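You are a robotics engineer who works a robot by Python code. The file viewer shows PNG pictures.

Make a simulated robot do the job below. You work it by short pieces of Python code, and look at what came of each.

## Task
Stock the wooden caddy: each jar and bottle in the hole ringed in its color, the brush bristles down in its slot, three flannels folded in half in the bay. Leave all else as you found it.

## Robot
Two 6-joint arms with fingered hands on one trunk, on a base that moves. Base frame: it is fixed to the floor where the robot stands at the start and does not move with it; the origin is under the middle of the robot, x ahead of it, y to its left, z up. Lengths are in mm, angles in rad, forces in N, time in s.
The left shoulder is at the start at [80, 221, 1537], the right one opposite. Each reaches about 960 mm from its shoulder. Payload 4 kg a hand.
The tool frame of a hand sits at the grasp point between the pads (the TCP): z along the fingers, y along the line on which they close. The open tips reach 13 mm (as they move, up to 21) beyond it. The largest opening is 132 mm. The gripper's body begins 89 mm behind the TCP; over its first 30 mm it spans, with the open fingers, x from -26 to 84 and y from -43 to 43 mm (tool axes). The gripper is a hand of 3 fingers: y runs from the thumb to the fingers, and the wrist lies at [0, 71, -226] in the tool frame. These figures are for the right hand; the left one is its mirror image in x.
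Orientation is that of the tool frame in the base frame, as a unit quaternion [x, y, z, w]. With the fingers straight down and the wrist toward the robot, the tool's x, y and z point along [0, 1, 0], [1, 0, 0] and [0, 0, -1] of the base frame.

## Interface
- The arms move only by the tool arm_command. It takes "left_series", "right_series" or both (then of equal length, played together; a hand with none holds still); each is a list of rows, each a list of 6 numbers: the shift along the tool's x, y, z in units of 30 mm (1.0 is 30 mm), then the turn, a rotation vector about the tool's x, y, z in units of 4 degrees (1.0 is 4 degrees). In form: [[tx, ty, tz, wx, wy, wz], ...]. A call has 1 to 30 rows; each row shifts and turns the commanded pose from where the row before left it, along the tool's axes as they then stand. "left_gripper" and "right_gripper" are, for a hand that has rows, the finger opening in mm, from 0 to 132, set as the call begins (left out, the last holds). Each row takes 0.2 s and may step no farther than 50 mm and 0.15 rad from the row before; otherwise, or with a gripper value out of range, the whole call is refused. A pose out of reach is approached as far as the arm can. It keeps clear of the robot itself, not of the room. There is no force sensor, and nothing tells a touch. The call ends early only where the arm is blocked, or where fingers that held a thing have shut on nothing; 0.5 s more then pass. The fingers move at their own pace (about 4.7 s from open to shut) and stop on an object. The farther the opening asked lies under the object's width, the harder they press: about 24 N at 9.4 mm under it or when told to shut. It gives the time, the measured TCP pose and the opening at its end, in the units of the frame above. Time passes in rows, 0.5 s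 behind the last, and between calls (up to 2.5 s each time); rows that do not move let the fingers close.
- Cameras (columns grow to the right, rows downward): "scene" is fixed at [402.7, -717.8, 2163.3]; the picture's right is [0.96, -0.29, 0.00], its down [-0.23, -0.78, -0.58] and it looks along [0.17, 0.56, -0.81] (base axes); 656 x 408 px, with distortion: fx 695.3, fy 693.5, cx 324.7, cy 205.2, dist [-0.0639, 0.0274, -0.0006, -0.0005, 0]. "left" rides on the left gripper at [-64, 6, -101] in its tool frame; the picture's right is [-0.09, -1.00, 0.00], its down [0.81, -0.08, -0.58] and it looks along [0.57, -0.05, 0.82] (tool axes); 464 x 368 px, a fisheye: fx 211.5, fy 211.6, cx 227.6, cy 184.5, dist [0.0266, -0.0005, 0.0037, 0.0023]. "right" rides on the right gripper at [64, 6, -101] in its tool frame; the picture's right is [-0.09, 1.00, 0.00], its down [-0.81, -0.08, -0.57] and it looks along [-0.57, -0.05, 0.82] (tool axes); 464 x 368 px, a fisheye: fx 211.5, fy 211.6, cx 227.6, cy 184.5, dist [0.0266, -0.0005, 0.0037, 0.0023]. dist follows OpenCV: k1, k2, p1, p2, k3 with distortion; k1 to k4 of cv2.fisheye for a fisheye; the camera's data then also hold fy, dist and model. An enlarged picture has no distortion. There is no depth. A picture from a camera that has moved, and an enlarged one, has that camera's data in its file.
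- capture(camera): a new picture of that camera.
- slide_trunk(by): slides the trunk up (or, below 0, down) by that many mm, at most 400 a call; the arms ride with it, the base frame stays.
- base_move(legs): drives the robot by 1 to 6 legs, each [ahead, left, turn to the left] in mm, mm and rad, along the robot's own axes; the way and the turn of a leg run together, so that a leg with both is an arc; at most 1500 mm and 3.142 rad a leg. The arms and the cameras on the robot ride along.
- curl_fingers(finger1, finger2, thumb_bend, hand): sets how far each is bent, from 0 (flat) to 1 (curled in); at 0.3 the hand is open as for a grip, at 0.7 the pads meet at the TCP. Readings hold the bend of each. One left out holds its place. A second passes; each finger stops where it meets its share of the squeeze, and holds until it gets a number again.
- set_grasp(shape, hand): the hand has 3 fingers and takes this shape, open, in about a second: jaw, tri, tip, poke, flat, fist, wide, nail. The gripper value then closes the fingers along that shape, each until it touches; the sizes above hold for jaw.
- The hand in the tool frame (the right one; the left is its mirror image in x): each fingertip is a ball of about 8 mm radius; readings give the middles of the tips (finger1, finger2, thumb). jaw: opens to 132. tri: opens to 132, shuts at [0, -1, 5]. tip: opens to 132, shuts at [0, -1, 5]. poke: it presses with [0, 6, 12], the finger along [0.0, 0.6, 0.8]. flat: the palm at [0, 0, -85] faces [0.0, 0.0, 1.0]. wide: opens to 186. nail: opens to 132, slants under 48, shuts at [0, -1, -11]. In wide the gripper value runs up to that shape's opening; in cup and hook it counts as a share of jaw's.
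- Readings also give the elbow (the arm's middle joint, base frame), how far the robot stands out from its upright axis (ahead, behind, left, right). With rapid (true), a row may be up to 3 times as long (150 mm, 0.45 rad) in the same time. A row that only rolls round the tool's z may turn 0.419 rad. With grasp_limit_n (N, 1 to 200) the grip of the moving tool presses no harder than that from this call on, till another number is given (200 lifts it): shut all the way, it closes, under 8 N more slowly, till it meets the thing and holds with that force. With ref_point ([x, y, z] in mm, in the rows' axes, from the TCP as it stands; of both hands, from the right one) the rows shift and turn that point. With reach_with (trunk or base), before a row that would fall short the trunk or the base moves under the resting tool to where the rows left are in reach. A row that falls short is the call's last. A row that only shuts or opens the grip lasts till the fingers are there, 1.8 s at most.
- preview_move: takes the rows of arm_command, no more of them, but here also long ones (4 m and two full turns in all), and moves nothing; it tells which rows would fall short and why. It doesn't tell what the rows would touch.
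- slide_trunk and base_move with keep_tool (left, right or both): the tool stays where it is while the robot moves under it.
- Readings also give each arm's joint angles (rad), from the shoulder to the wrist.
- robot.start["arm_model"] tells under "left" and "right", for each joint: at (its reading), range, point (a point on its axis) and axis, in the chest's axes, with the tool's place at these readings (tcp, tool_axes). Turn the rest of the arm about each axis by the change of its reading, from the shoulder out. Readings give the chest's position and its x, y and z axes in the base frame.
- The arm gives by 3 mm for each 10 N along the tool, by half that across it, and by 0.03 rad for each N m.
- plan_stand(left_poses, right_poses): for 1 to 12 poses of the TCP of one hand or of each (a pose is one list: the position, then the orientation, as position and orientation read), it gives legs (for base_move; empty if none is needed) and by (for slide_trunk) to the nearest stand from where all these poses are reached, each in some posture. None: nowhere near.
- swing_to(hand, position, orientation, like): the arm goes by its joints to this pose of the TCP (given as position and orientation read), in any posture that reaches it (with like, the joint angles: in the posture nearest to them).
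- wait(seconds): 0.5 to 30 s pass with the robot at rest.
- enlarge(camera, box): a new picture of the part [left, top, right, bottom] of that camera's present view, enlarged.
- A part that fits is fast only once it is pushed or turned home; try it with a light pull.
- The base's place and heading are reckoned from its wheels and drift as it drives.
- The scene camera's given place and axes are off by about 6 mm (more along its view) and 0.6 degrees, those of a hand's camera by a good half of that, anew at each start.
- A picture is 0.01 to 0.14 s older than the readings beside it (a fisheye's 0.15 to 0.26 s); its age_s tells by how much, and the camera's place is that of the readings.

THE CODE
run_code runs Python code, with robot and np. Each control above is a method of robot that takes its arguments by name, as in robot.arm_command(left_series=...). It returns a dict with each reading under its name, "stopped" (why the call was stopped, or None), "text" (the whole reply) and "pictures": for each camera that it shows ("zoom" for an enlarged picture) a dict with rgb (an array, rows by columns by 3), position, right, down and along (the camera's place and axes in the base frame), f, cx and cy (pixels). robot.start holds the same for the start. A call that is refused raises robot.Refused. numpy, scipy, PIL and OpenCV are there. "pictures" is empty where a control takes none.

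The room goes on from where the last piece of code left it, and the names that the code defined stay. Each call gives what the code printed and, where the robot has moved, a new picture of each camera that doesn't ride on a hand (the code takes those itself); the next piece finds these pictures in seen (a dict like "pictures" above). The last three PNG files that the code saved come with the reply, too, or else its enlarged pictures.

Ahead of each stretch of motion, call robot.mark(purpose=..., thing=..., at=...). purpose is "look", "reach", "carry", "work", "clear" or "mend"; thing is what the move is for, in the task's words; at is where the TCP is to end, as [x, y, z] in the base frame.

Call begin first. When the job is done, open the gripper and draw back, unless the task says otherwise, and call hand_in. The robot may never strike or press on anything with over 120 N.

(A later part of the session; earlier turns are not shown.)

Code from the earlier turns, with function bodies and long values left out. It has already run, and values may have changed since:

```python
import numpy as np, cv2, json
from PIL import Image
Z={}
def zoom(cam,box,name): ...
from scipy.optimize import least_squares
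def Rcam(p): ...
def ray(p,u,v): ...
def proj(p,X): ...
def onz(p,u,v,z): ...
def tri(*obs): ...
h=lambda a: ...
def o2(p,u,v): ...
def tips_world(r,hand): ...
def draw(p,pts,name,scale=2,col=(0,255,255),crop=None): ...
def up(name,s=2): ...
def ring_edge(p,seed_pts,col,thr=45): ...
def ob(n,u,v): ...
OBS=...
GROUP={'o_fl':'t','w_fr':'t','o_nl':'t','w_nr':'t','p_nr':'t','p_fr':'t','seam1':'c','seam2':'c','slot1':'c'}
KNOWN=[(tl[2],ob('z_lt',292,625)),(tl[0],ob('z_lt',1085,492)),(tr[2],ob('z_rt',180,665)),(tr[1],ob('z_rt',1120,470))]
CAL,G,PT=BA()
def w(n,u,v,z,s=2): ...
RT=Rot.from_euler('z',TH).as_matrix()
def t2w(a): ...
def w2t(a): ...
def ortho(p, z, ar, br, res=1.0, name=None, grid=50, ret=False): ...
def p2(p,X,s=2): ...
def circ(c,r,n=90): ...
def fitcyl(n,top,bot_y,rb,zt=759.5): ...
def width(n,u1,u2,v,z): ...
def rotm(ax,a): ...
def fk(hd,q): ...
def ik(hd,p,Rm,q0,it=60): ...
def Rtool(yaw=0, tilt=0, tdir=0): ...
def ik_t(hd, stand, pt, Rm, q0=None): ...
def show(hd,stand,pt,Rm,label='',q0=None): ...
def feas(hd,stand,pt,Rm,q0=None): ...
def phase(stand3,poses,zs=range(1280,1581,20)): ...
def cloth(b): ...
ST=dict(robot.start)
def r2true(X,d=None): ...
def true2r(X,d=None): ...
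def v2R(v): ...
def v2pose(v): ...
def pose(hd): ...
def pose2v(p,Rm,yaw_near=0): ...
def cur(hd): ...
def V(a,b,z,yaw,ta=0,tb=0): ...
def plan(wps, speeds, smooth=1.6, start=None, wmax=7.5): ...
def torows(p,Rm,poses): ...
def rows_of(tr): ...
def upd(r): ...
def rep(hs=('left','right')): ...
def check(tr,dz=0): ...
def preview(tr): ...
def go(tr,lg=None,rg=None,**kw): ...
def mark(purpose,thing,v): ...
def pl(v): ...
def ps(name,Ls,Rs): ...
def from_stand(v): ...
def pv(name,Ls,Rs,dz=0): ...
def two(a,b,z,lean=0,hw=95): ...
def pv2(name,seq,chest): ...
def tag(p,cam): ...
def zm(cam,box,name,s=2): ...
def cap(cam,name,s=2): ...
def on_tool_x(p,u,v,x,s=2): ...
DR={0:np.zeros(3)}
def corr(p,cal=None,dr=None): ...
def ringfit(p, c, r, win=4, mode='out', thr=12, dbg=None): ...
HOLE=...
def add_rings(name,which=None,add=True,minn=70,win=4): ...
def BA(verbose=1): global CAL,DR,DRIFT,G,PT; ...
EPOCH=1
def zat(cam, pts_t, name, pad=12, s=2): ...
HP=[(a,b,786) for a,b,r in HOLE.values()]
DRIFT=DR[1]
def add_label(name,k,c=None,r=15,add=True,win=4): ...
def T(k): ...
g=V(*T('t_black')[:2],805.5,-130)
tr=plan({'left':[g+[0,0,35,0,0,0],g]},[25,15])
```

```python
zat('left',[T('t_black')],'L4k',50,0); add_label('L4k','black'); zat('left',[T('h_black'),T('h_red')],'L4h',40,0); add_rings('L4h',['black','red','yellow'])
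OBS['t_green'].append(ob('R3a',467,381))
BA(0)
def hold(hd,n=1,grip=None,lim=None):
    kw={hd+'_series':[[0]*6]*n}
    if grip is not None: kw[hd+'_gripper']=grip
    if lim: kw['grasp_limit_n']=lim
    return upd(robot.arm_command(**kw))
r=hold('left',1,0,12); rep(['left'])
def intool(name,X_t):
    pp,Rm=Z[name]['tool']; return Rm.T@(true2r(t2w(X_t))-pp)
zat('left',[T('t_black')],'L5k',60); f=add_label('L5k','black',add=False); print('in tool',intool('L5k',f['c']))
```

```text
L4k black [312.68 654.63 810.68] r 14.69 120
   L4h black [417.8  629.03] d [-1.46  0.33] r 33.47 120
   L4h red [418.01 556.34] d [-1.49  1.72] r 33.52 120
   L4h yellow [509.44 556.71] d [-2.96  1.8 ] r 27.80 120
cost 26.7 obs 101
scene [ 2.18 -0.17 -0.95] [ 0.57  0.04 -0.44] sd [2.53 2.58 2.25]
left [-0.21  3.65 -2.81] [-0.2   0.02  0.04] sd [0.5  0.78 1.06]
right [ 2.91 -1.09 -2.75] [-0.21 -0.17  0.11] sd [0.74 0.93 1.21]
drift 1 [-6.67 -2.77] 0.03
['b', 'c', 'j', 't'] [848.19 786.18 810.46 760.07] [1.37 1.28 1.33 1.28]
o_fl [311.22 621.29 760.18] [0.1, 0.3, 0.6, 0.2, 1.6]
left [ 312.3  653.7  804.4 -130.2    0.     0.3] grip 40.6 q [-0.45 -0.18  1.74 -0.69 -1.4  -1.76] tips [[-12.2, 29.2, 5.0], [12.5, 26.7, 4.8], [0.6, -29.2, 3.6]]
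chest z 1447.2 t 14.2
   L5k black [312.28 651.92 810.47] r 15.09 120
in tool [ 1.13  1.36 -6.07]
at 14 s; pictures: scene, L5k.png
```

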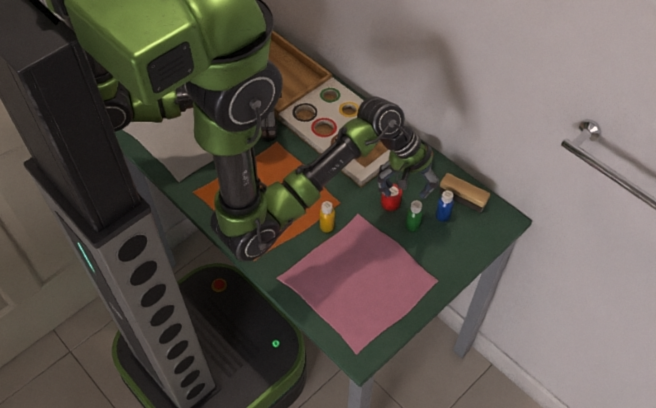

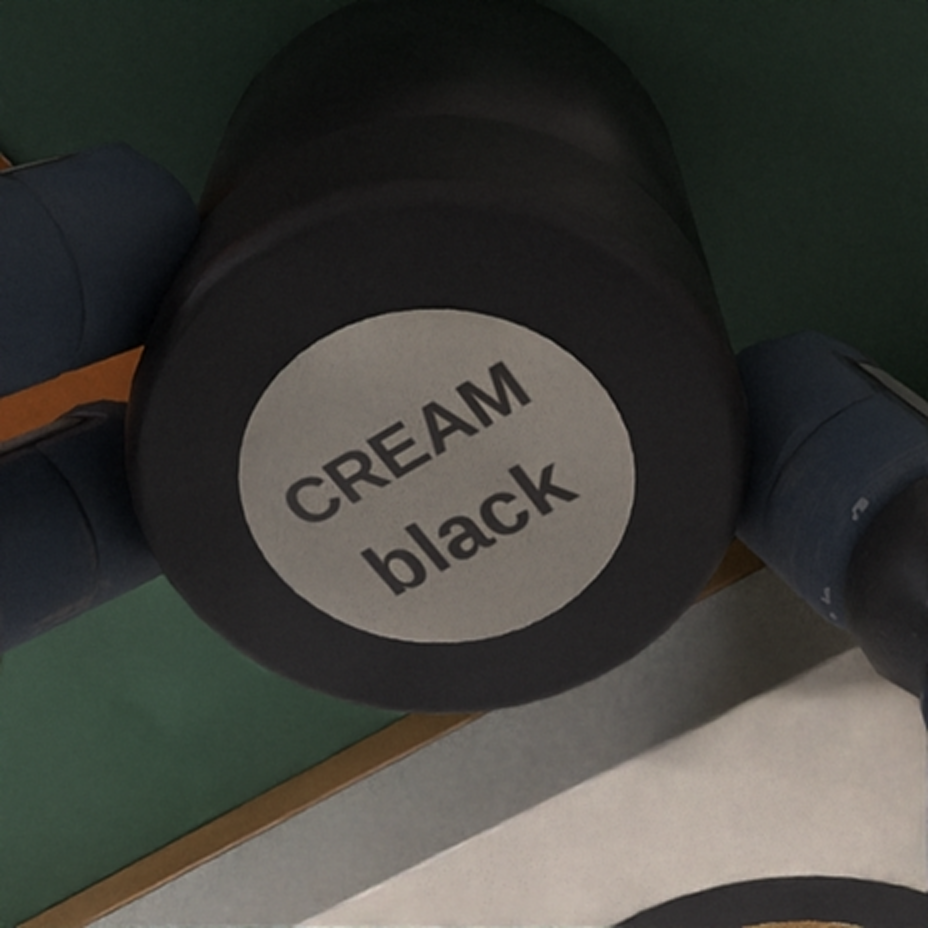

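```python
bad=[Z[n] for n in Z if n[:2] in('L3','L4','R3')]
for k in OBS: OBS[k]=[o for o in OBS[k] if not any(o[0] is b for b in bad)]
import inspect
for n in Z:
    if n[:2] in('L1','R1'): Z[n]['sg']=3
    if n[:2] in('L2','R2'): Z[n]['sg']=1.5
def BA(verbose=1):
    global CAL,DR,G,PT,DRIFT
    names=[n for n in OBS if len(OBS[n])>1]; groups=sorted(set(GROUP[n] for n in names if n in GROUP)); eps=[e for e in DR if e>0]
    X0=[PT[n] if n in PT else tri(*[(corr(p),u,v) for p,u,v in OBS[n]])[0] for n in names]
    g0=[np.median([X0[names.index(n)][2] for n in names if GROUP.get(n)==g]) for g in groups]
    x0=np.concatenate([CAL['scene'],CAL['left'],CAL['right'],np.ravel([DR[e] for e in eps]),g0,np.ravel(X0)]); o1=18+3*len(eps); o2_=o1+len(groups)
    pics={}; allobs=[(i,o) for i,n in enumerate(names) for o in OBS[n]]+[(-1-j,o) for j,(X,o) in enumerate(KNOWN)]
    for i,(p,u,v) in allobs: pics.setdefault(id(p),p)
    dcam=[Rcam(p)@ray(p,u,v)[1] for i,(p,u,v) in allobs]
    def un(x):
        dr={0:np.zeros(3)}; dr.update({e:x[18+3*i:21+3*i] for i,e in enumerate(eps)})
        return {'scene':x[:6],'left':x[6:12],'right':x[12:18]},dr,x[o1:o2_],x[o2_:].reshape(-1,3)
    def res(x):
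        cal,dr,g,X=un(x); r=list(cal['scene']/np.array([4,4,9,.007,.007,.007]))
        for c in ['left','right']: r+=list(cal[c]/np.array([2.2,2.2,3.5,.004,.004,.004]))
        for e in eps: r+=list(dr[e]/[30,30,.05])
        C={k:corr(p,cal,dr) for k,p in pics.items()}; RC={k:Rcam(c) for k,c in C.items()}
        for (i,(p,u,v)),dc in zip(allobs,dcam):
            o=C[id(p)]['position']; d=RC[id(p)].T@dc; d/=np.linalg.norm(d)
            Xn=X[i] if i>=0 else r2true(KNOWN[-1-i][0],dr[p['ep']])
            e=(Xn-o)-d*((Xn-o)@d); sg=1.5 if i<0 else .3 if p['cam']=='scene' else (.4+np.linalg.norm(Xn-o)*.001)*p.get('sg',1)
            r+=list(e/sg)
        for n,Xn in zip(names,X):
            if n in GROUP: r.append((Xn[2]-g[groups.index(GROUP[n])])/(0.7 if GROUP[n]=='t' else .2))
        return np.array(r)
    s=least_squares(res,x0,x_scale='jac',max_nfev=12)
    CAL,DR,g,X=un(s.x); G=dict(zip(groups,g)); PT.update(zip(names,X)); DRIFT=DR[EPOCH]
    sd=np.sqrt(np.diag(np.linalg.inv(s.jac.T@s.jac)))
    print('cost %.1f'%s.cost,'obs',len(allobs),'|',' '.join(f'{c} {CAL[c][:3]} {np.degrees(CAL[c][3:])}' for c in('left','right')),'| drift',DRIFT[:2],np.degrees(DRIFT[2]).round(2),dict(zip(groups,g.round(1).tolist())))
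    for n in names:
        es=[]
        for p,u,v in OBS[n]:
            o,d=ray(corr(p),u,v); e=(PT[n]-o)-d*((PT[n]-o)@d); es.append(round(float(np.linalg.norm(e)),1))
        if verbose>1 or (verbose and n[:2] in('h_','t_')): print(n,w2t(PT[n]),es)
zat('left',[T('h_black'),T('h_red')],'L5h',40,0); add_rings('L5h',['black','red','yellow'])
zat('right',[T('t_green'),T('t_red'),T('t_brown')],'R5a',30); add_label('R5a','red'); add_label('R5a','brown')
BA(1)
f=add_label('L5k','black',add=False); print('in tool',intool('L5k',f['c']))
```

```text
L5h black [421.04 627.95] d [ 1.58 -0.83] r 34.16 120
   L5h red [421.27 553.73] d [ 1.48 -1.06] r 34.19 120
   L5h yellow [514.37 554.31] d [ 1.67 -0.74] r 28.28 120
   R5a red [385.62 277.44 810.46] r 15.00 120
   R5a brown [529.89 304.79 810.46] r 15.02 120
cost 16.2 obs 93 | left [-0.45  3.58 -2.86] [-0.19  0.    0.05] right [ 3.17 -1.27 -3.  ] [-0.17 -0.15  0.11] | drift [-6.94 -2.59] 0.03 {'b': 848.7, 'c': 786.8, 'j': 811.5, 't': 760.3}
h_black [419.21 628.7  786.83] [0.1, 0.4, 0.5, 0.5]
h_red [419.46 554.69 786.82] [0.1, 0.4, 0.3, 0.6, 0.5]
h_brown [419.66 480.69 786.82] [0.1, 0.4, 0.1, 0.6]
h_green [512.13 629.05 786.8 ] [0.0, 0.5, 0.4]
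h_yellow [512.31 555.02 786.79] [0.0, 0.2, 0.2, 0.4, 0.4]
h_blue [512.61 481.04 786.8 ] [0.0, 0.2, 0.4, 0.5, 0.3]
t_green [375.15 195.46 848.75] [0.1, 0.6, 1.0]
t_blue [449.27 164.49 848.75] [0.1, 0.8, 0.3]
t_yellow [223.3  334.43 848.73] [0.1, 0.7, 0.8]
t_black [312.22 653.93 811.48] [0.2, 0.4, 1.1, 0.5, 0.3]
t_red [384.11 277.5  811.47] [0.1, 0.2, 0.7]
t_brown [528.28 304.73 811.49] [0.0, 0.1, 0.3]
   L5k black [311.43 652.46 811.48] r 14.94 120
in tool [ 0.42  1.62 -7.09]
at 14 s; pictures: R5a.png
```

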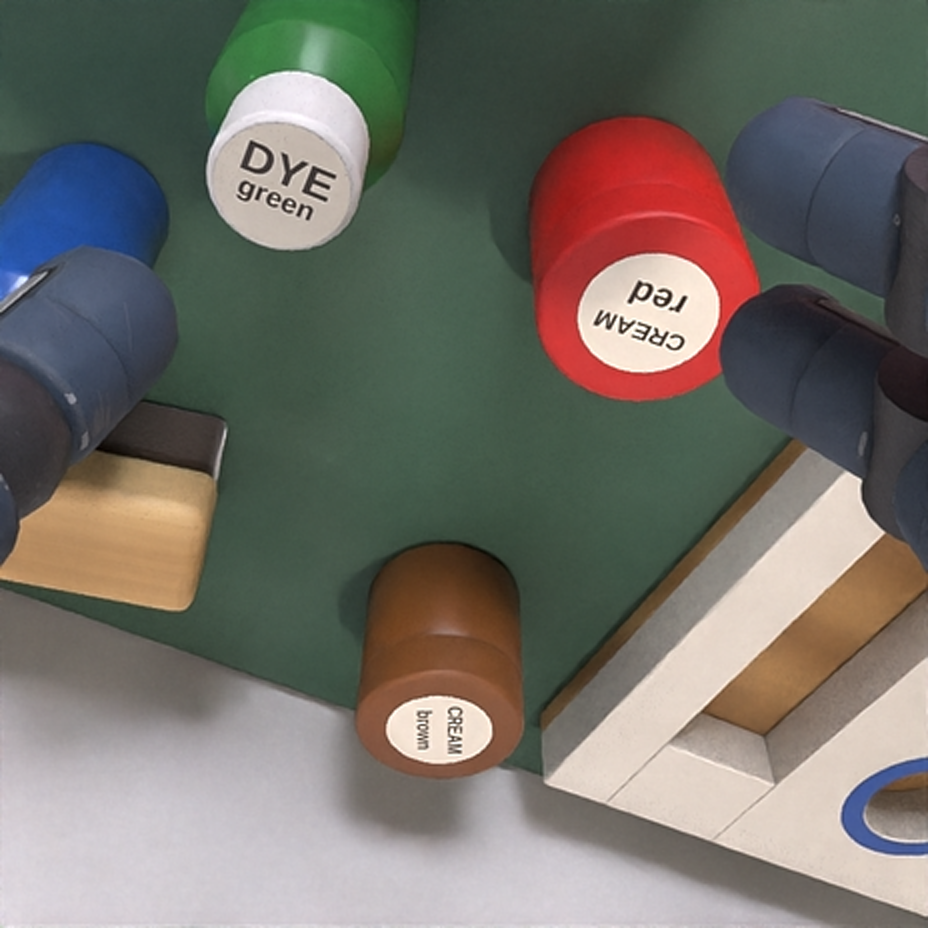

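```python
def settle(tr,n=1): return {hd:np.vstack([v]+[v[-1:]]*n) for hd,v in tr.items()}
def over(hole_t,off,z,yaw):
    o=Rtool(yaw)@[off[0],off[1],0]; return V(hole_t[0]-o[0],hole_t[1]-o[1],z,yaw)
c=cur('left'); ZP=c[2]; off=intool('L5k',f['c'])
g=over(T('h_black'),off,ZP+7.5,-130)
mark('carry','black jar',g)
tr=settle(plan({'left':[V(c[0]+3,c[1]-3,ZP+46,-130),V(g[0],g[1],ZP+46,-130),g+[0,0,26,0,0,0]]},[22,30,12])); check(tr)
go(tr); rep(['left'])
zat('left',[T('h_black'),T('h_black')+[0,0,60]],'L6k',55); zat('left',HP,'L6h',25,0)
ztop=cur('left')[2]-off[2]
f=add_label('L6k','black',(*T('h_black')[:2],ztop),add=False); print('in tool',intool('L6k',f['c']),'vs hole',f['c']-T('h_black'))
add_rings('L6h',add=False,minn=40)
```

```text
check left rows 10 err 0.0 margin (np.float64(0.51), 4, 3) end q [-0.38  0.11  1.53 -0.66 -1.42 -1.86] wrist max a 374 b 746 elbow min z 1071
  miss left [ 0.5  0.7  0.5  0.1 -0.3 -0.1]
left [ 420.4  631.   838.4 -129.9   -0.3   -0.1] grip 40.6 q [-0.39  0.1   1.54 -0.66 -1.43 -1.86] tips [[-12.2, 29.2, 5.0], [12.5, 26.7, 4.8], [0.6, -29.2, 3.6]]
chest z 1447.2 t 16.4
   L6k black [419.73 629.42 845.49] r 14.99 120
in tool [ 0.46  1.62 -7.08] vs hole [ 0.52  0.72 58.66]
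   L6h black [420.43 628.63] d [ 1.22 -0.07] r 33.71 66
   L6h green [512.73 629.11] d [0.6  0.06] r 27.89 75
   L6h yellow [512.92 555.66] d [0.61 0.65] r 27.91 120
   L6h blue [513.1 482.3] d [0.5  1.27] r 27.75 119
at 16 s; pictures: scene, L6k.png
```

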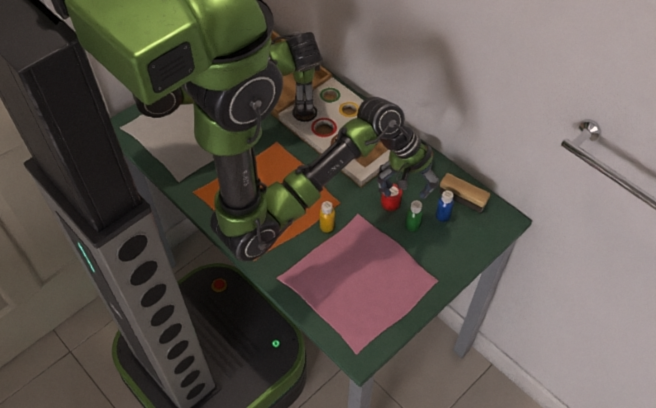

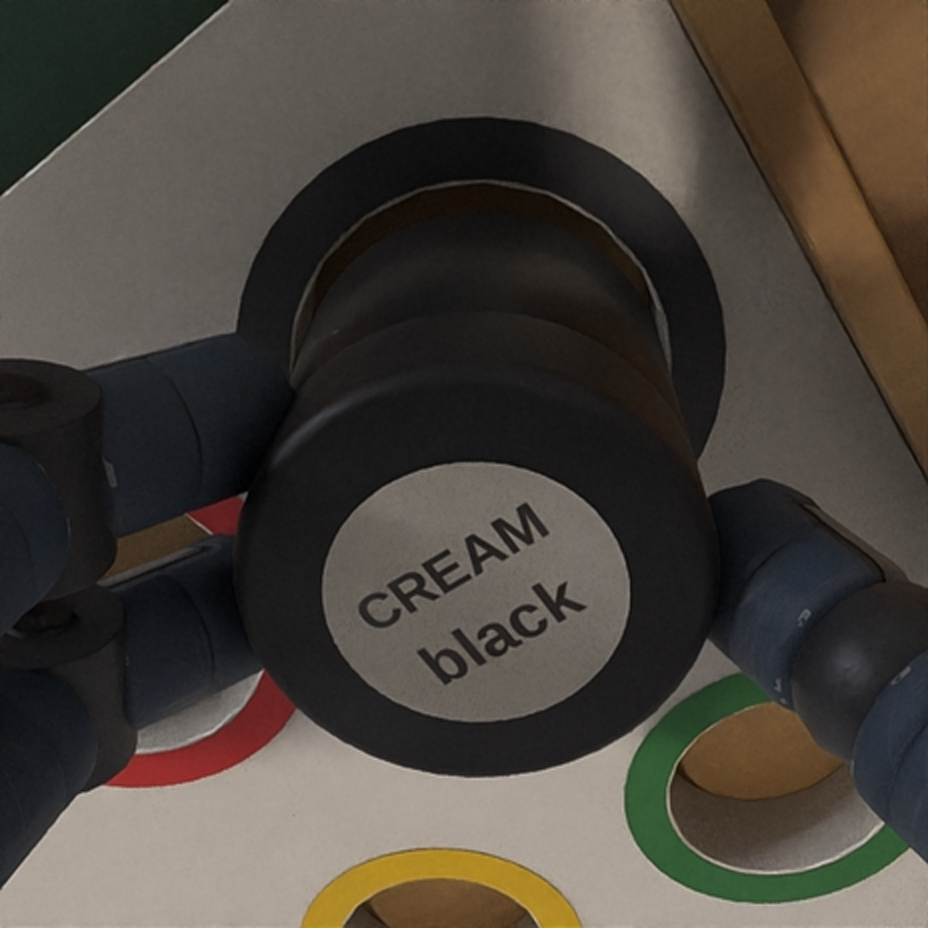

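```python
g=over(T('h_black')+[.6,0,0],off,ZP+7.5,-130)
go(plan({'left':[g]},10))
mark('clear','black jar',V(290,850,900,-130))
hold('left',1,62); rep(['left'])
gr=V(*T('t_green')[:2],813,125); c=cur('left'); r0=cur('right')
tr=plan({'left':[c+[0,0,45,0,0,0],V(350,750,895,-130),V(290,850,900,-130)],'right':[r0+[3,-2,-3,0,0,0],gr+[0,0,65,0,0,0],gr]},[20,35,20]); check(tr)
mark('reach','green bottle',gr)
go(settle(tr)); rep()
zat('left',HP,'L7h',25); cap('right','R7')
```

```text
miss left [ 0.5 -0.1  0.1  0.1  0.3 -0. ]
left [ 420.6  629.8  811.4 -129.8    0.3   -0. ] grip 61.6 q [-0.39  0.1   1.46 -0.68 -1.37 -1.8 ] tips [[-11.5, 39.4, 4.6], [12.2, 39.2, 5.2], [0.2, -39.9, 4.1]]
chest z 1447.2 t 19.0
 check left rows 14 err 0.0 margin (np.float64(0.45), 2, 13) end q [ 0.23 -0.29  2.11 -0.41 -1.25 -2.49] wrist max a 374 b 796 elbow min z 1071
 check right rows 14 err 0.0 margin (np.float64(0.56), 2, 0) end q [ 0.11 -0.07  1.66 -0.56 -1.15 -2.17] wrist max a 335 b 293 elbow min z 1070
  miss left [ 0.5  0.6 -0.6  0.1  0.4 -0.1]
  miss right [ 0.1 -0.7 -0.1  0.2 -0.   0.1]
left [ 290.5  850.6  899.4 -129.9    0.4   -0.1] grip 61.6 q [ 0.24 -0.3   2.12 -0.41 -1.25 -2.48] tips [[-11.5, 39.4, 4.6], [12.2, 39.2, 5.2], [0.2, -39.9, 4.1]]
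right [375.2 194.8 812.9 125.2  -0.    0.1] grip 62.2 q [ 0.12 -0.08  1.67 -0.55 -1.14 -2.19] tips [[11.3, 38.1, 5.4], [-12.1, 38.4, 6.0], [0.3, -39.9, 4.1]]
chest z 1447.2 t 22.3
at 22 s; pictures: scene, L7h.png, R7.png
```

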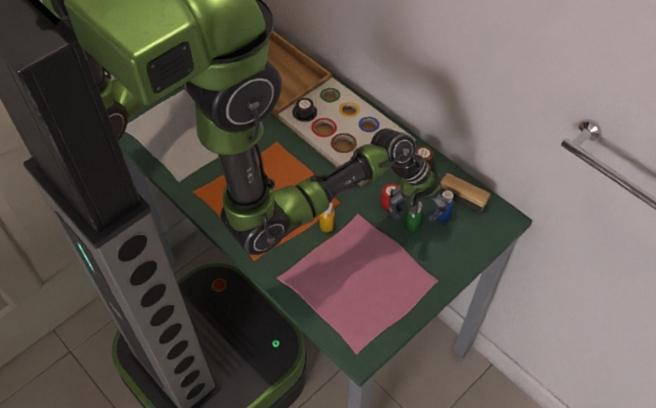

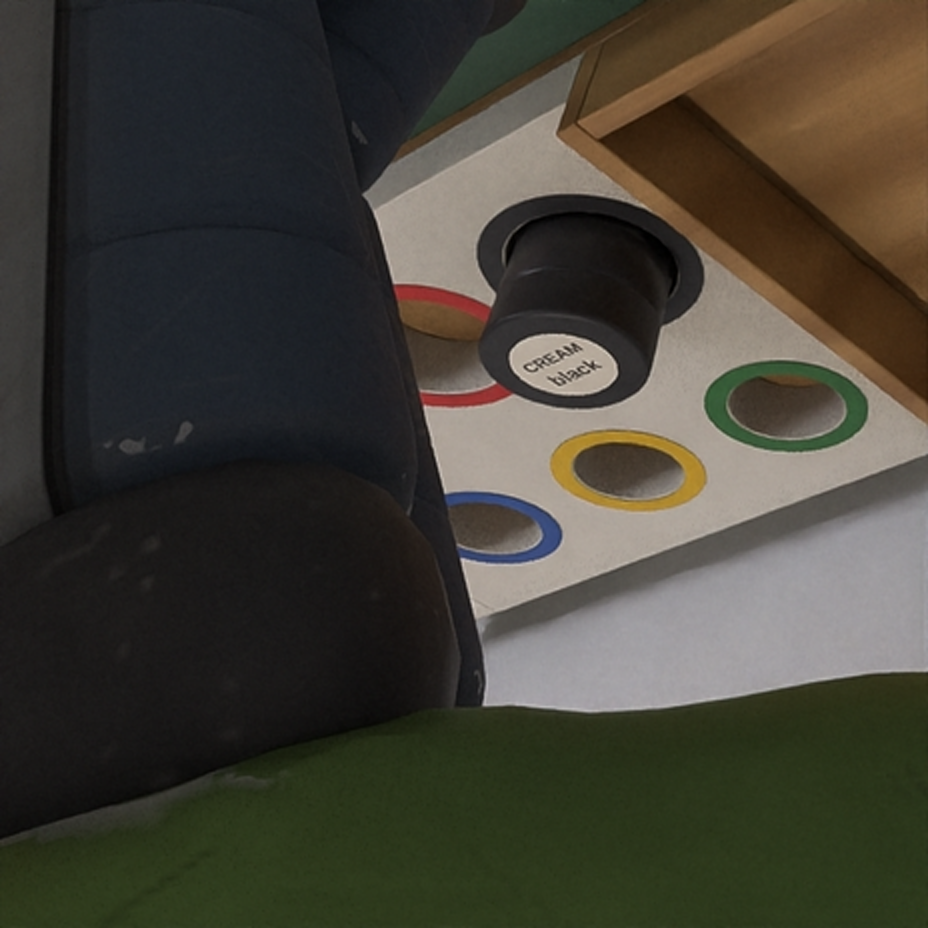

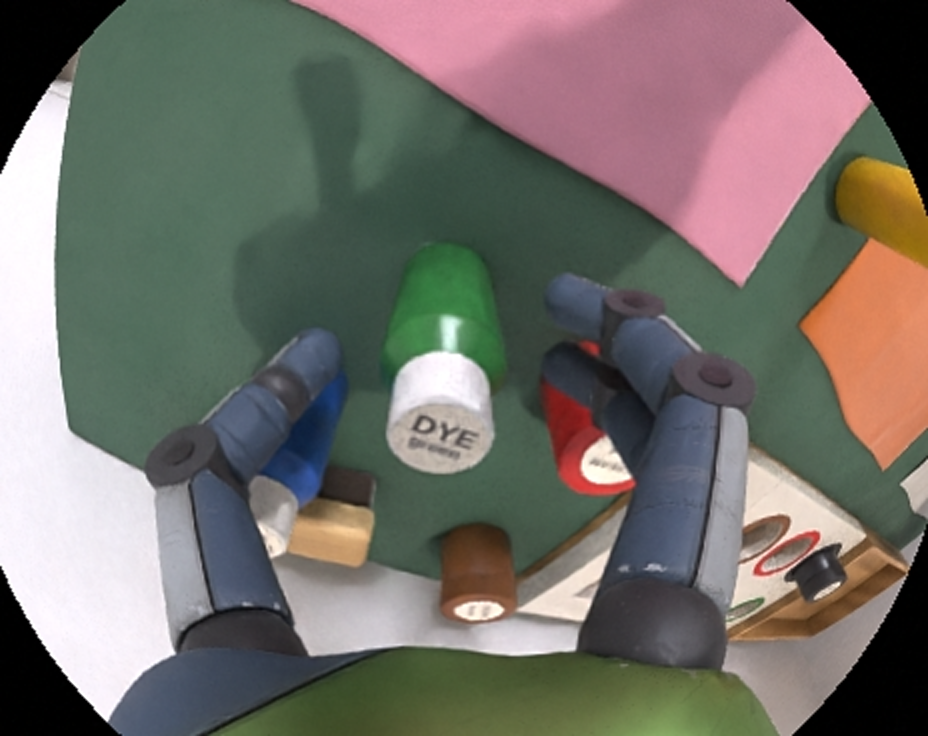

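```python
zat('right',[T('t_green'),T('t_green')-[0,0,88]],'R7k',35,0)
hold('right',1,0,10); rep(['right'])
zat('right',[T('t_green'),T('t_green')-[0,0,88]],'R8k',35,0)
def overlay(name,circles,out=None,s=2):
    p=Z[name]; im=cv2.resize(p['rgb'],None,fx=s,fy=s,interpolation=cv2.INTER_CUBIC).copy()
    for c,r in circles:
        for q in p2(p,t2w(circ(c,r,48)),s): cv2.circle(im,(int(round(q[0])),int(round(q[1]))),1,(255,0,255),-1)
    Image.fromarray(im).save((out or name)+'.png')
tg=T('t_green')
for n in('R7k','R8k'): overlay(n,[(tg,12),(tg-[0,0,88],17.5),(tg-[0,0,26],17.5)])
zat('left',HP,'L8h',25,0); add_rings('L8h',['green','yellow','blue'])
```

```text
right [375.4 194.8 812.8 125.2  -0.    0.1] grip 28.6 q [ 0.12 -0.08  1.67 -0.55 -1.14 -2.19] tips [[12.1, 22.7, 5.6], [-12.6, 23.6, 4.6], [0.0, -22.2, 4.0]]
chest z 1447.2 t 24.4
   L8h green [512.45 629.17] d [0.31 0.12] r 28.03 120
   L8h yellow [512.55 555.6 ] d [0.24 0.58] r 28.08 119
   L8h blue [512.71 481.87] d [0.1  0.83] r 27.95 73
at 24 s; pictures: scene, R7k.png, R8k.png
```

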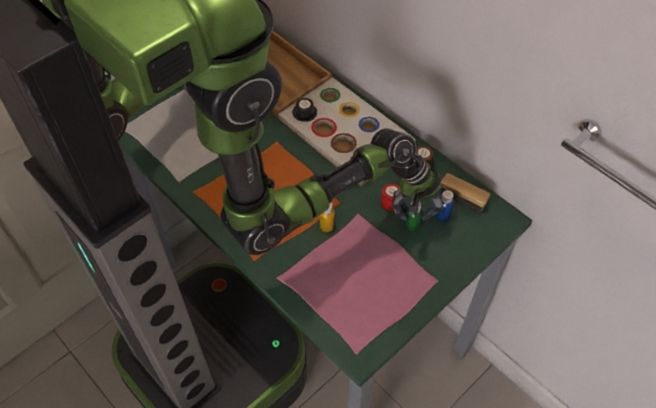

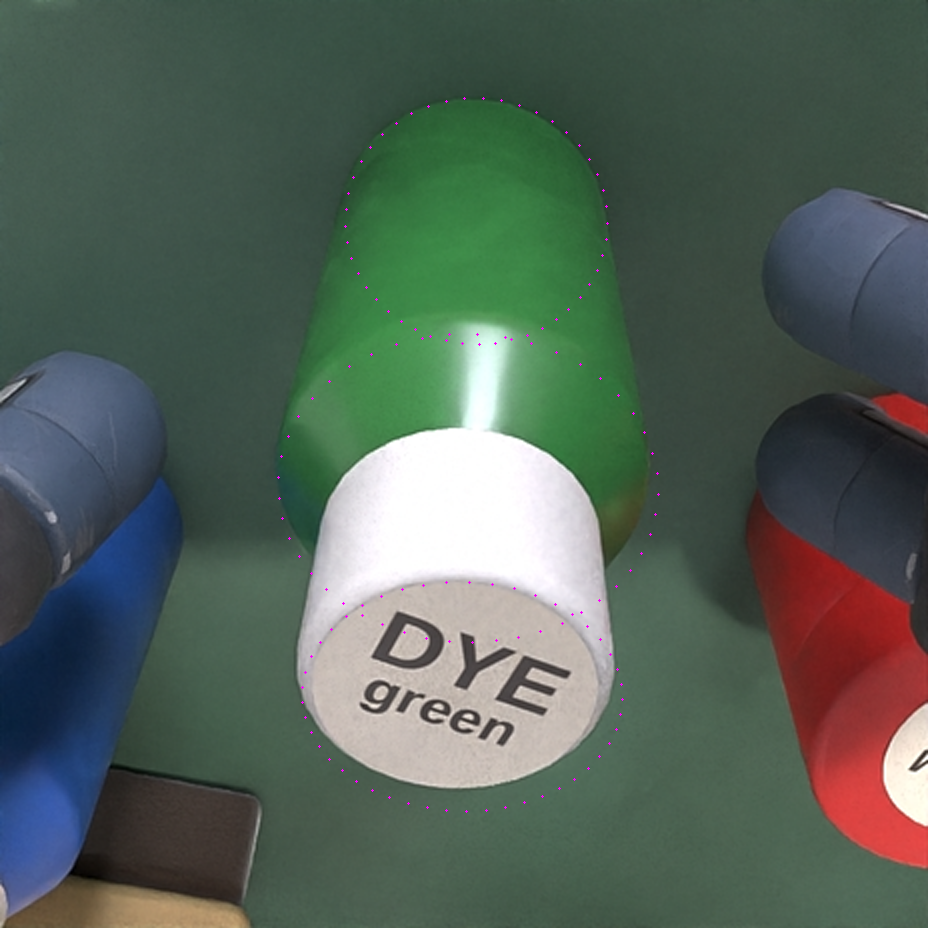

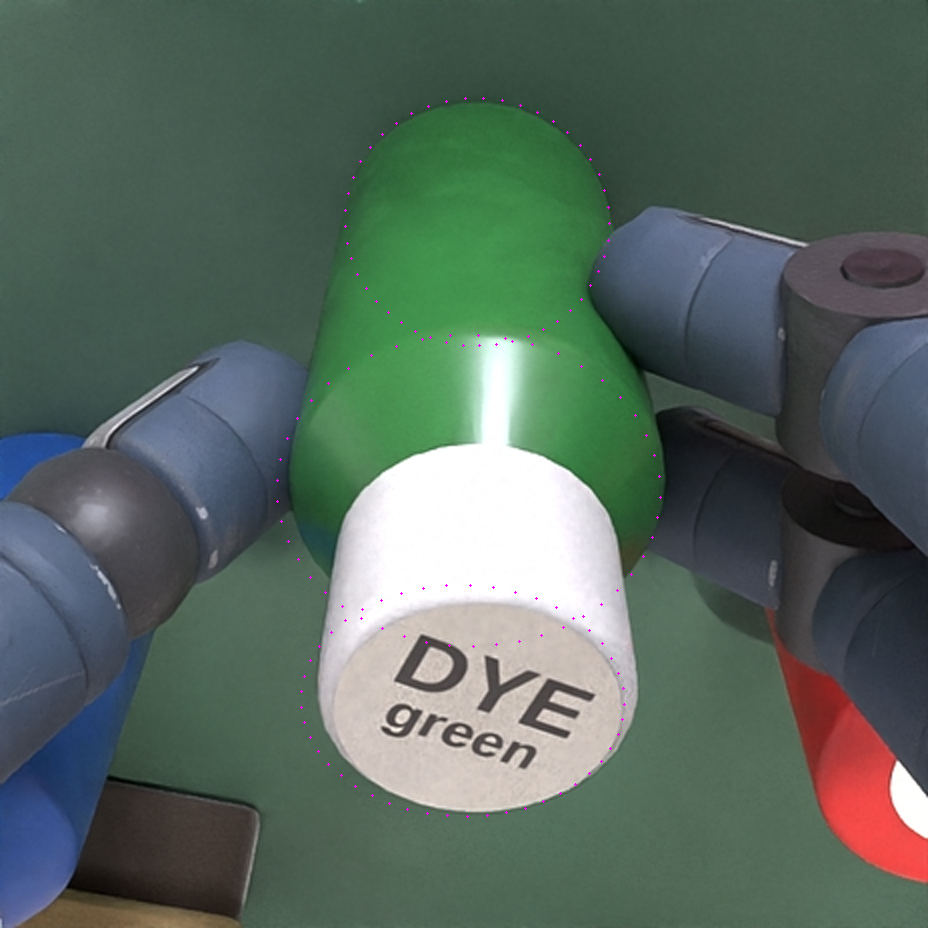

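```python
c=cur('right'); ZP=c[2]; off=intool('R8k',tg-[0,0,88])+[0,.3,0]; print(off)
g=over(T('h_green'),off,ZP+7.5,168)
tr=settle(plan({'right':[V(c[0],c[1]+5,ZP+72,127),V(450,380,ZP+72,146),V(g[0],g[1],ZP+50,168),g+[0,0,27,0,0,0]]},[28,42,38,12])); check(tr); r=preview(tr)
assert 'every row' in r['text']
mark('carry','green bottle',g)
go(tr); rep(['right'])
def tool2t(hd,o):
    pp,Rm=pose(hd); return w2t(r2true(pp+Rm@np.array(o,float)))
def look_held(k,name,H=88,r=17.5,rh=20.5):
    b=tool2t('right',off); hk=T('h_'+k); print('bottom',b,'vs hole',b-hk)
    zat('right',[hk,hk+[0,0,H]],name+'k',45,0); add_rings(name+'k',[k],add=False,minn=30); overlay(name+'k',[(b,r),(hk,rh)])
    zat('left',[hk,hk+[0,0,50]],name+'l',22,0); overlay(name+'l',[(b,r),(hk,rh)])
look_held('green','R9')
```

```text
[-0.13  0.88 52.05]
 check right rows 18 err 0.0 margin (np.float64(0.67), 4, 5) end q [-0.65  0.61  0.8  -0.61 -1.01 -2.05] wrist max a 444 b 644 elbow min z 1070
every row is in reach
right fingertips at the last pose, as now bent (base frame): [[791.0, 538.0, 842.0], [784.0, 562.0, 842.0], [831.0, 561.0, 843.0]]
  miss right [ 1.6  0.2 -0.1 -0.5  0.3 -0.3]
right [514.6 628.9 847.2 167.5   0.3  -0.3] grip 28.6 q [-0.65  0.6   0.83 -0.62 -1.03 -2.05] tips [[12.1, 22.7, 5.6], [-12.3, 22.0, 5.2], [0.0, -22.2, 4.0]]
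chest z 1447.2 t 28.9
bottom [513.97 629.02 795.15] vs hole [ 1.84 -0.03  8.35]
   R9k green [513.88 628.85] d [ 1.75 -0.21] r 27.91 74
at 29 s; pictures: scene, R9k.png, R9l.png
```

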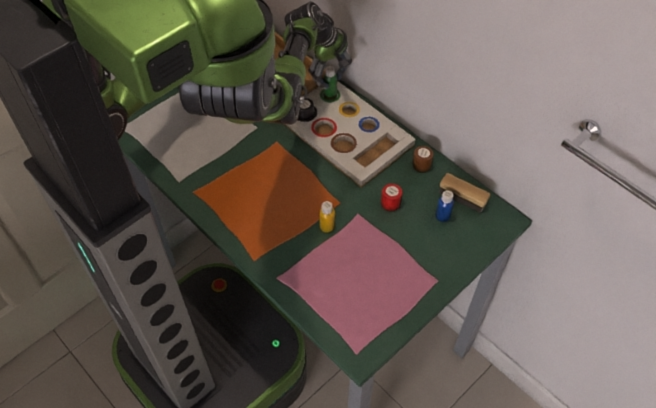

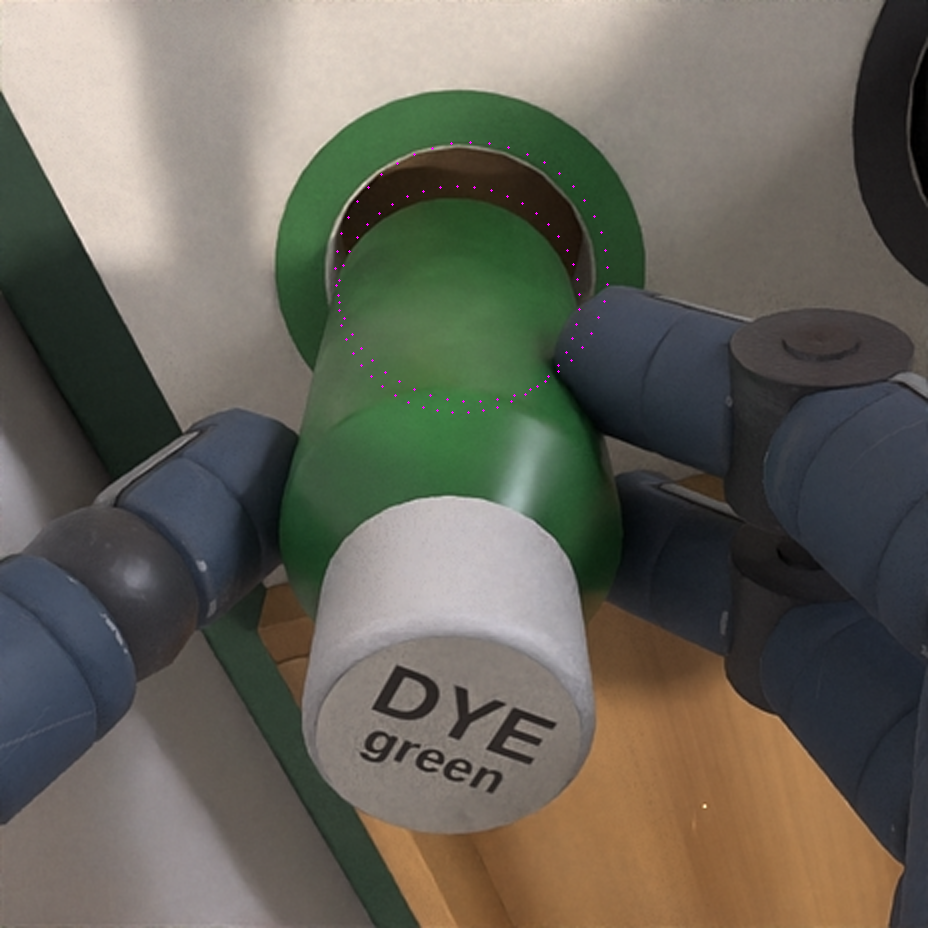

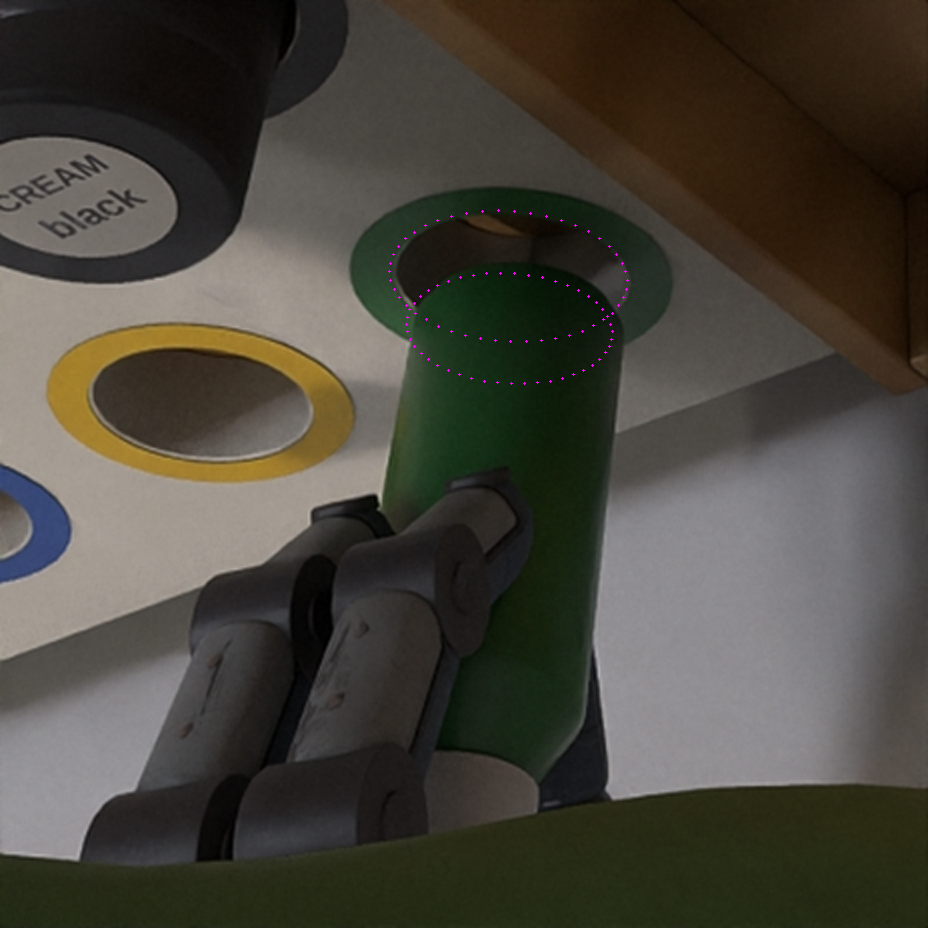

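```python
c=cur('right'); g=V(c[0]-.4,c[1]-2.2,ZP+7.8,c[3],c[4],c[5])
go(settle(plan({'right':[g+[0,0,23,0,0,0],g]},[4,10],smooth=1.2))); rep(['right'])
zat('left',[T('h_green'),T('h_green')+[0,0,50]],'R10l',22)
zat('right',[T('h_green'),T('h_green')+[0,0,70]],'R10k',45)
```

```text
miss right [ 0.1 -0.7  0.   0.1 -0.   0. ]
right [514.3 626.1 820.6 167.6   0.3  -0.3] grip 28.6 q [-0.65  0.63  0.7  -0.66 -0.94 -1.98] tips [[12.1, 21.0, 5.1], [-12.3, 22.0, 5.2], [0.0, -22.2, 4.0]]
chest z 1447.2 t 30.6
at 31 s; pictures: scene, R10l.png, R10k.png
```

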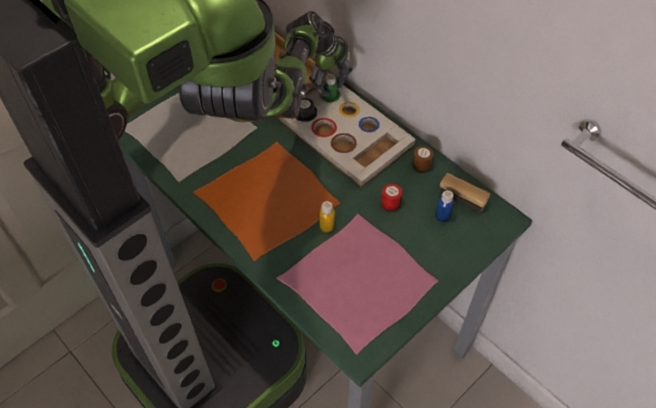

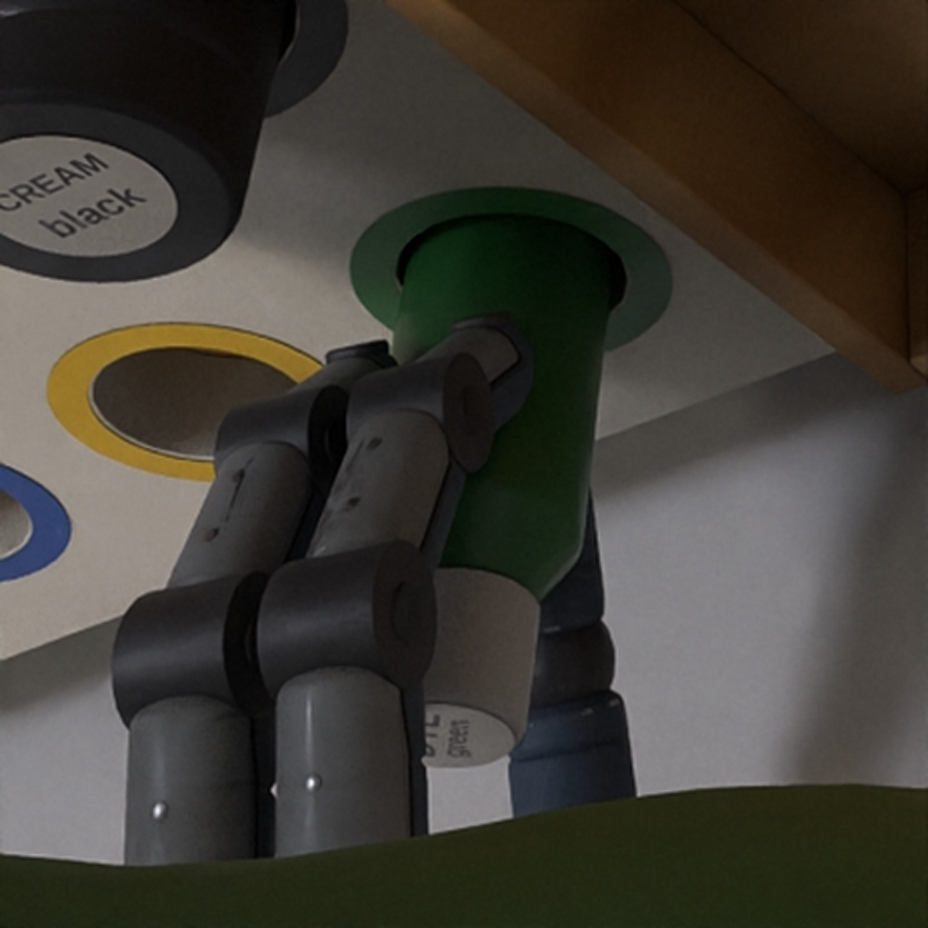

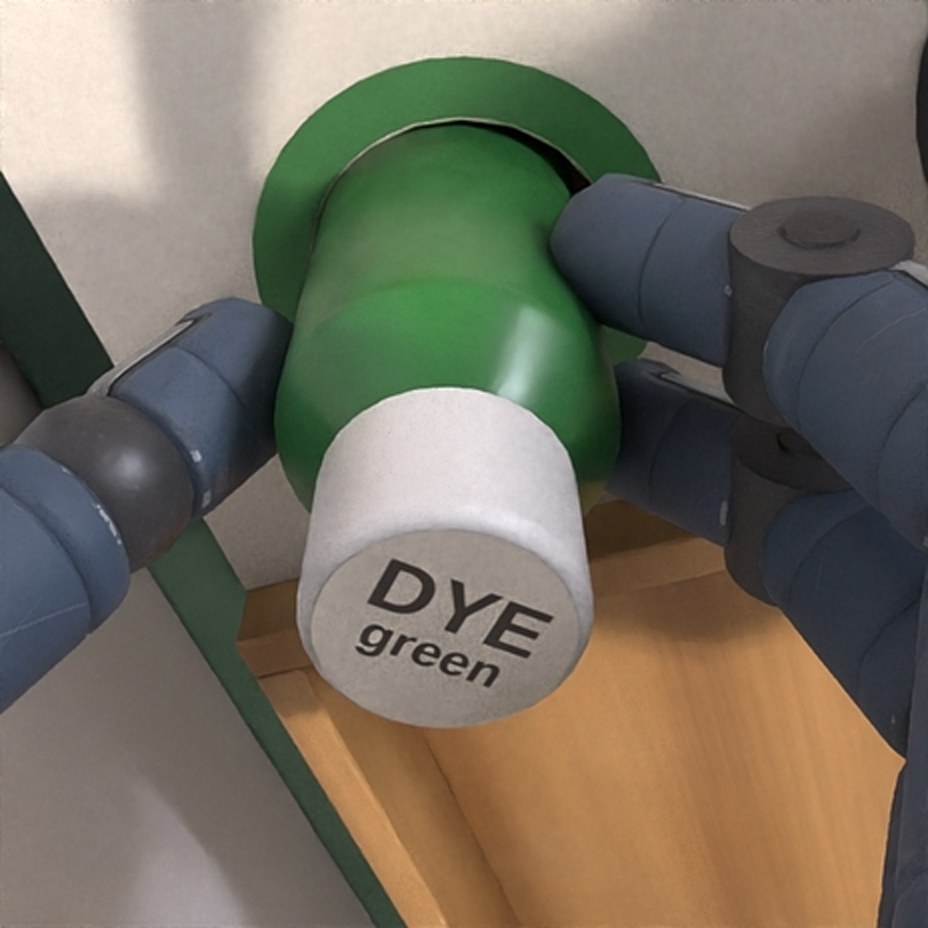

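```python
def release_and_reach(prev,thing,g,open_,zup,via=None,zapp=None):
    c=cur('right'); up_=c.copy(); up_[2]=zup
    app=g.copy(); app[2]=zapp or zup
    wps=[up_]+(via or [])+[app,g]
    tr=settle(plan({'right':wps},[24]+[42]*(len(wps)-2)+[20])); check(tr)
    r=robot.preview_move(**rows_of(tr)); assert 'every row' in r['text'],r['text']
    mark('clear',prev,up_); hold('right',1,open_)
    mark('reach',thing,g); go(tr); rep(['right'])
def grip_and_carry(k,thing,H,yaw_h,wps_fn,lim=10,dh=(0,0),r=17.5,rh=20.5,name='R'):
    global off,ZP
    t=T('t_'+k); hold('right',1,0,lim); rep(['right'])
    assert ST['right_grip_width']>20
    c=cur('right'); ZP=c[2]; pp,Rm=pose('right'); off=np.array([0,1.0,(Rm.T@(true2r(t2w(t-[0,0,H]))-pp))[2]])
    g=over(T('h_'+k)+[dh[0],dh[1],0],off,ZP+7.5,yaw_h)
    wps=wps_fn(c,g)+[g+[0,0,26,0,0,0]]
    tr=settle(plan({'right':wps},[26]+[40]*(len(wps)-2)+[11]),2); check(tr)
    r_=robot.preview_move(**rows_of(tr)); assert 'every row' in r_['text'],r_['text']
    mark('carry',thing,g); go(tr); rep(['right']); look_held(k,name,H,r,rh)
gy=over(T('t_yellow'),[0,1.2],813,152)
release_and_reach('green bottle','yellow bottle',gy,58,895)
ty=T('t_yellow'); zat('right',[ty,ty-[0,0,88]],'R11k',35,0); overlay('R11k',[(ty,12),(ty-[0,0,88],17.5)])
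```

```text
check right rows 20 err 0.0 margin (np.float64(0.34), 2, 13) end q [-0.39 -0.5   2.   -0.59 -1.09 -2.09] wrist max a 444 b 642 elbow min z 1071
  miss right [ 0.8 -0.9 -0.1  0.3 -0.2  0.3]
right [225.2 332.9 812.9 152.3  -0.2   0.3] grip 57.4 q [-0.38 -0.5   2.   -0.58 -1.08 -2.11] tips [[11.6, 36.4, 4.5], [-12.1, 35.9, 5.6], [0.1, -37.9, 3.9]]
chest z 1447.2 t 37.0
at 37 s; pictures: scene, R11k.png
```

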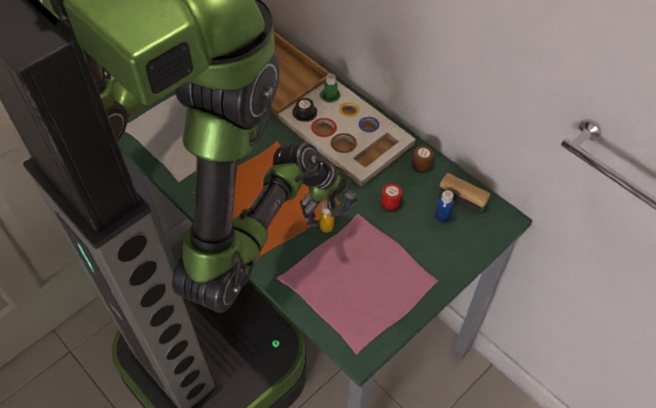

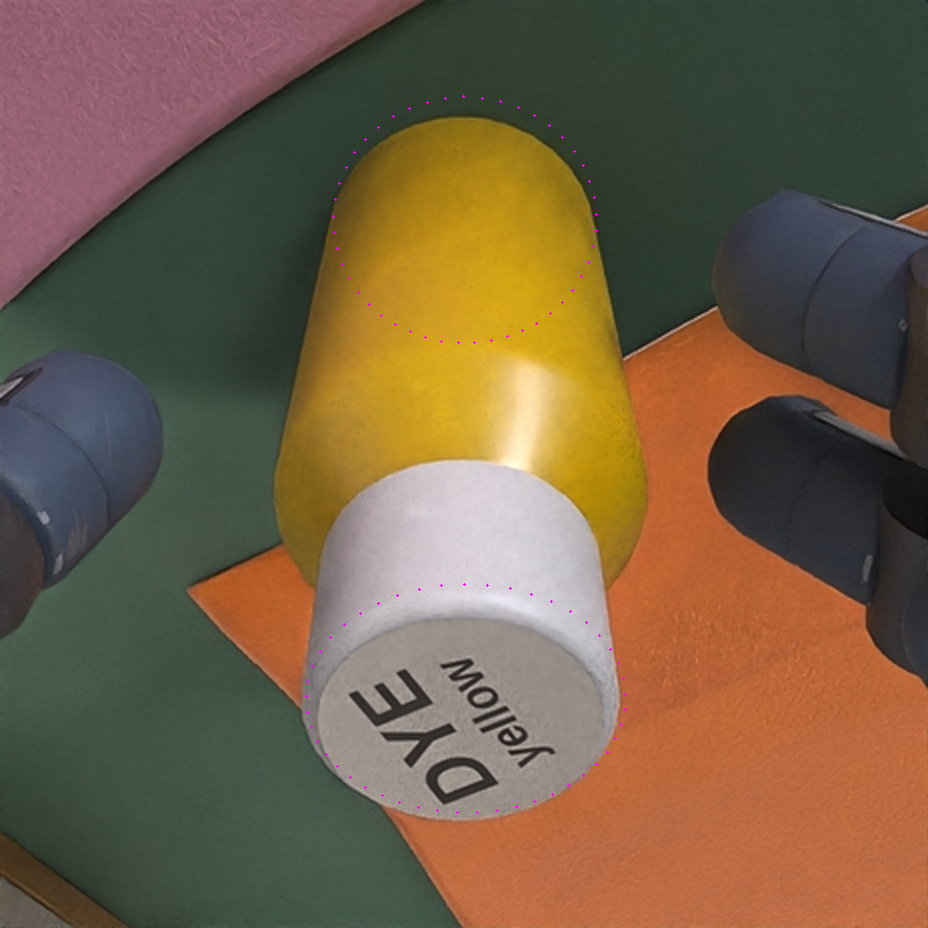

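```python
def close_shift(hd,dx,dy,lim):
    r=upd(robot.arm_command(**{hd+'_series':[[dx/30,dy/30,0,0,0,0],[0]*6],hd+'_gripper':0},grasp_limit_n=lim)); rep([hd]); return r
close_shift('right',-2.4,0,10)
zat('right',[ty,ty-[0,0,88]],'R12k',35,0); overlay('R12k',[(tool2t('right',[0,1,-36]),12),(tool2t('right',[0,1,52]),17.5)])
```

```text
right [226.2 334.5 813.  152.3  -0.3   0.4] grip 36.4 q [-0.39 -0.5   2.   -0.58 -1.09 -2.1 ] tips [[11.2, 26.4, 4.8], [-12.3, 25.2, 5.3], [-0.1, -27.3, 5.0]]
chest z 1447.2 t 37.9
at 38 s; pictures: scene, R12k.png
```

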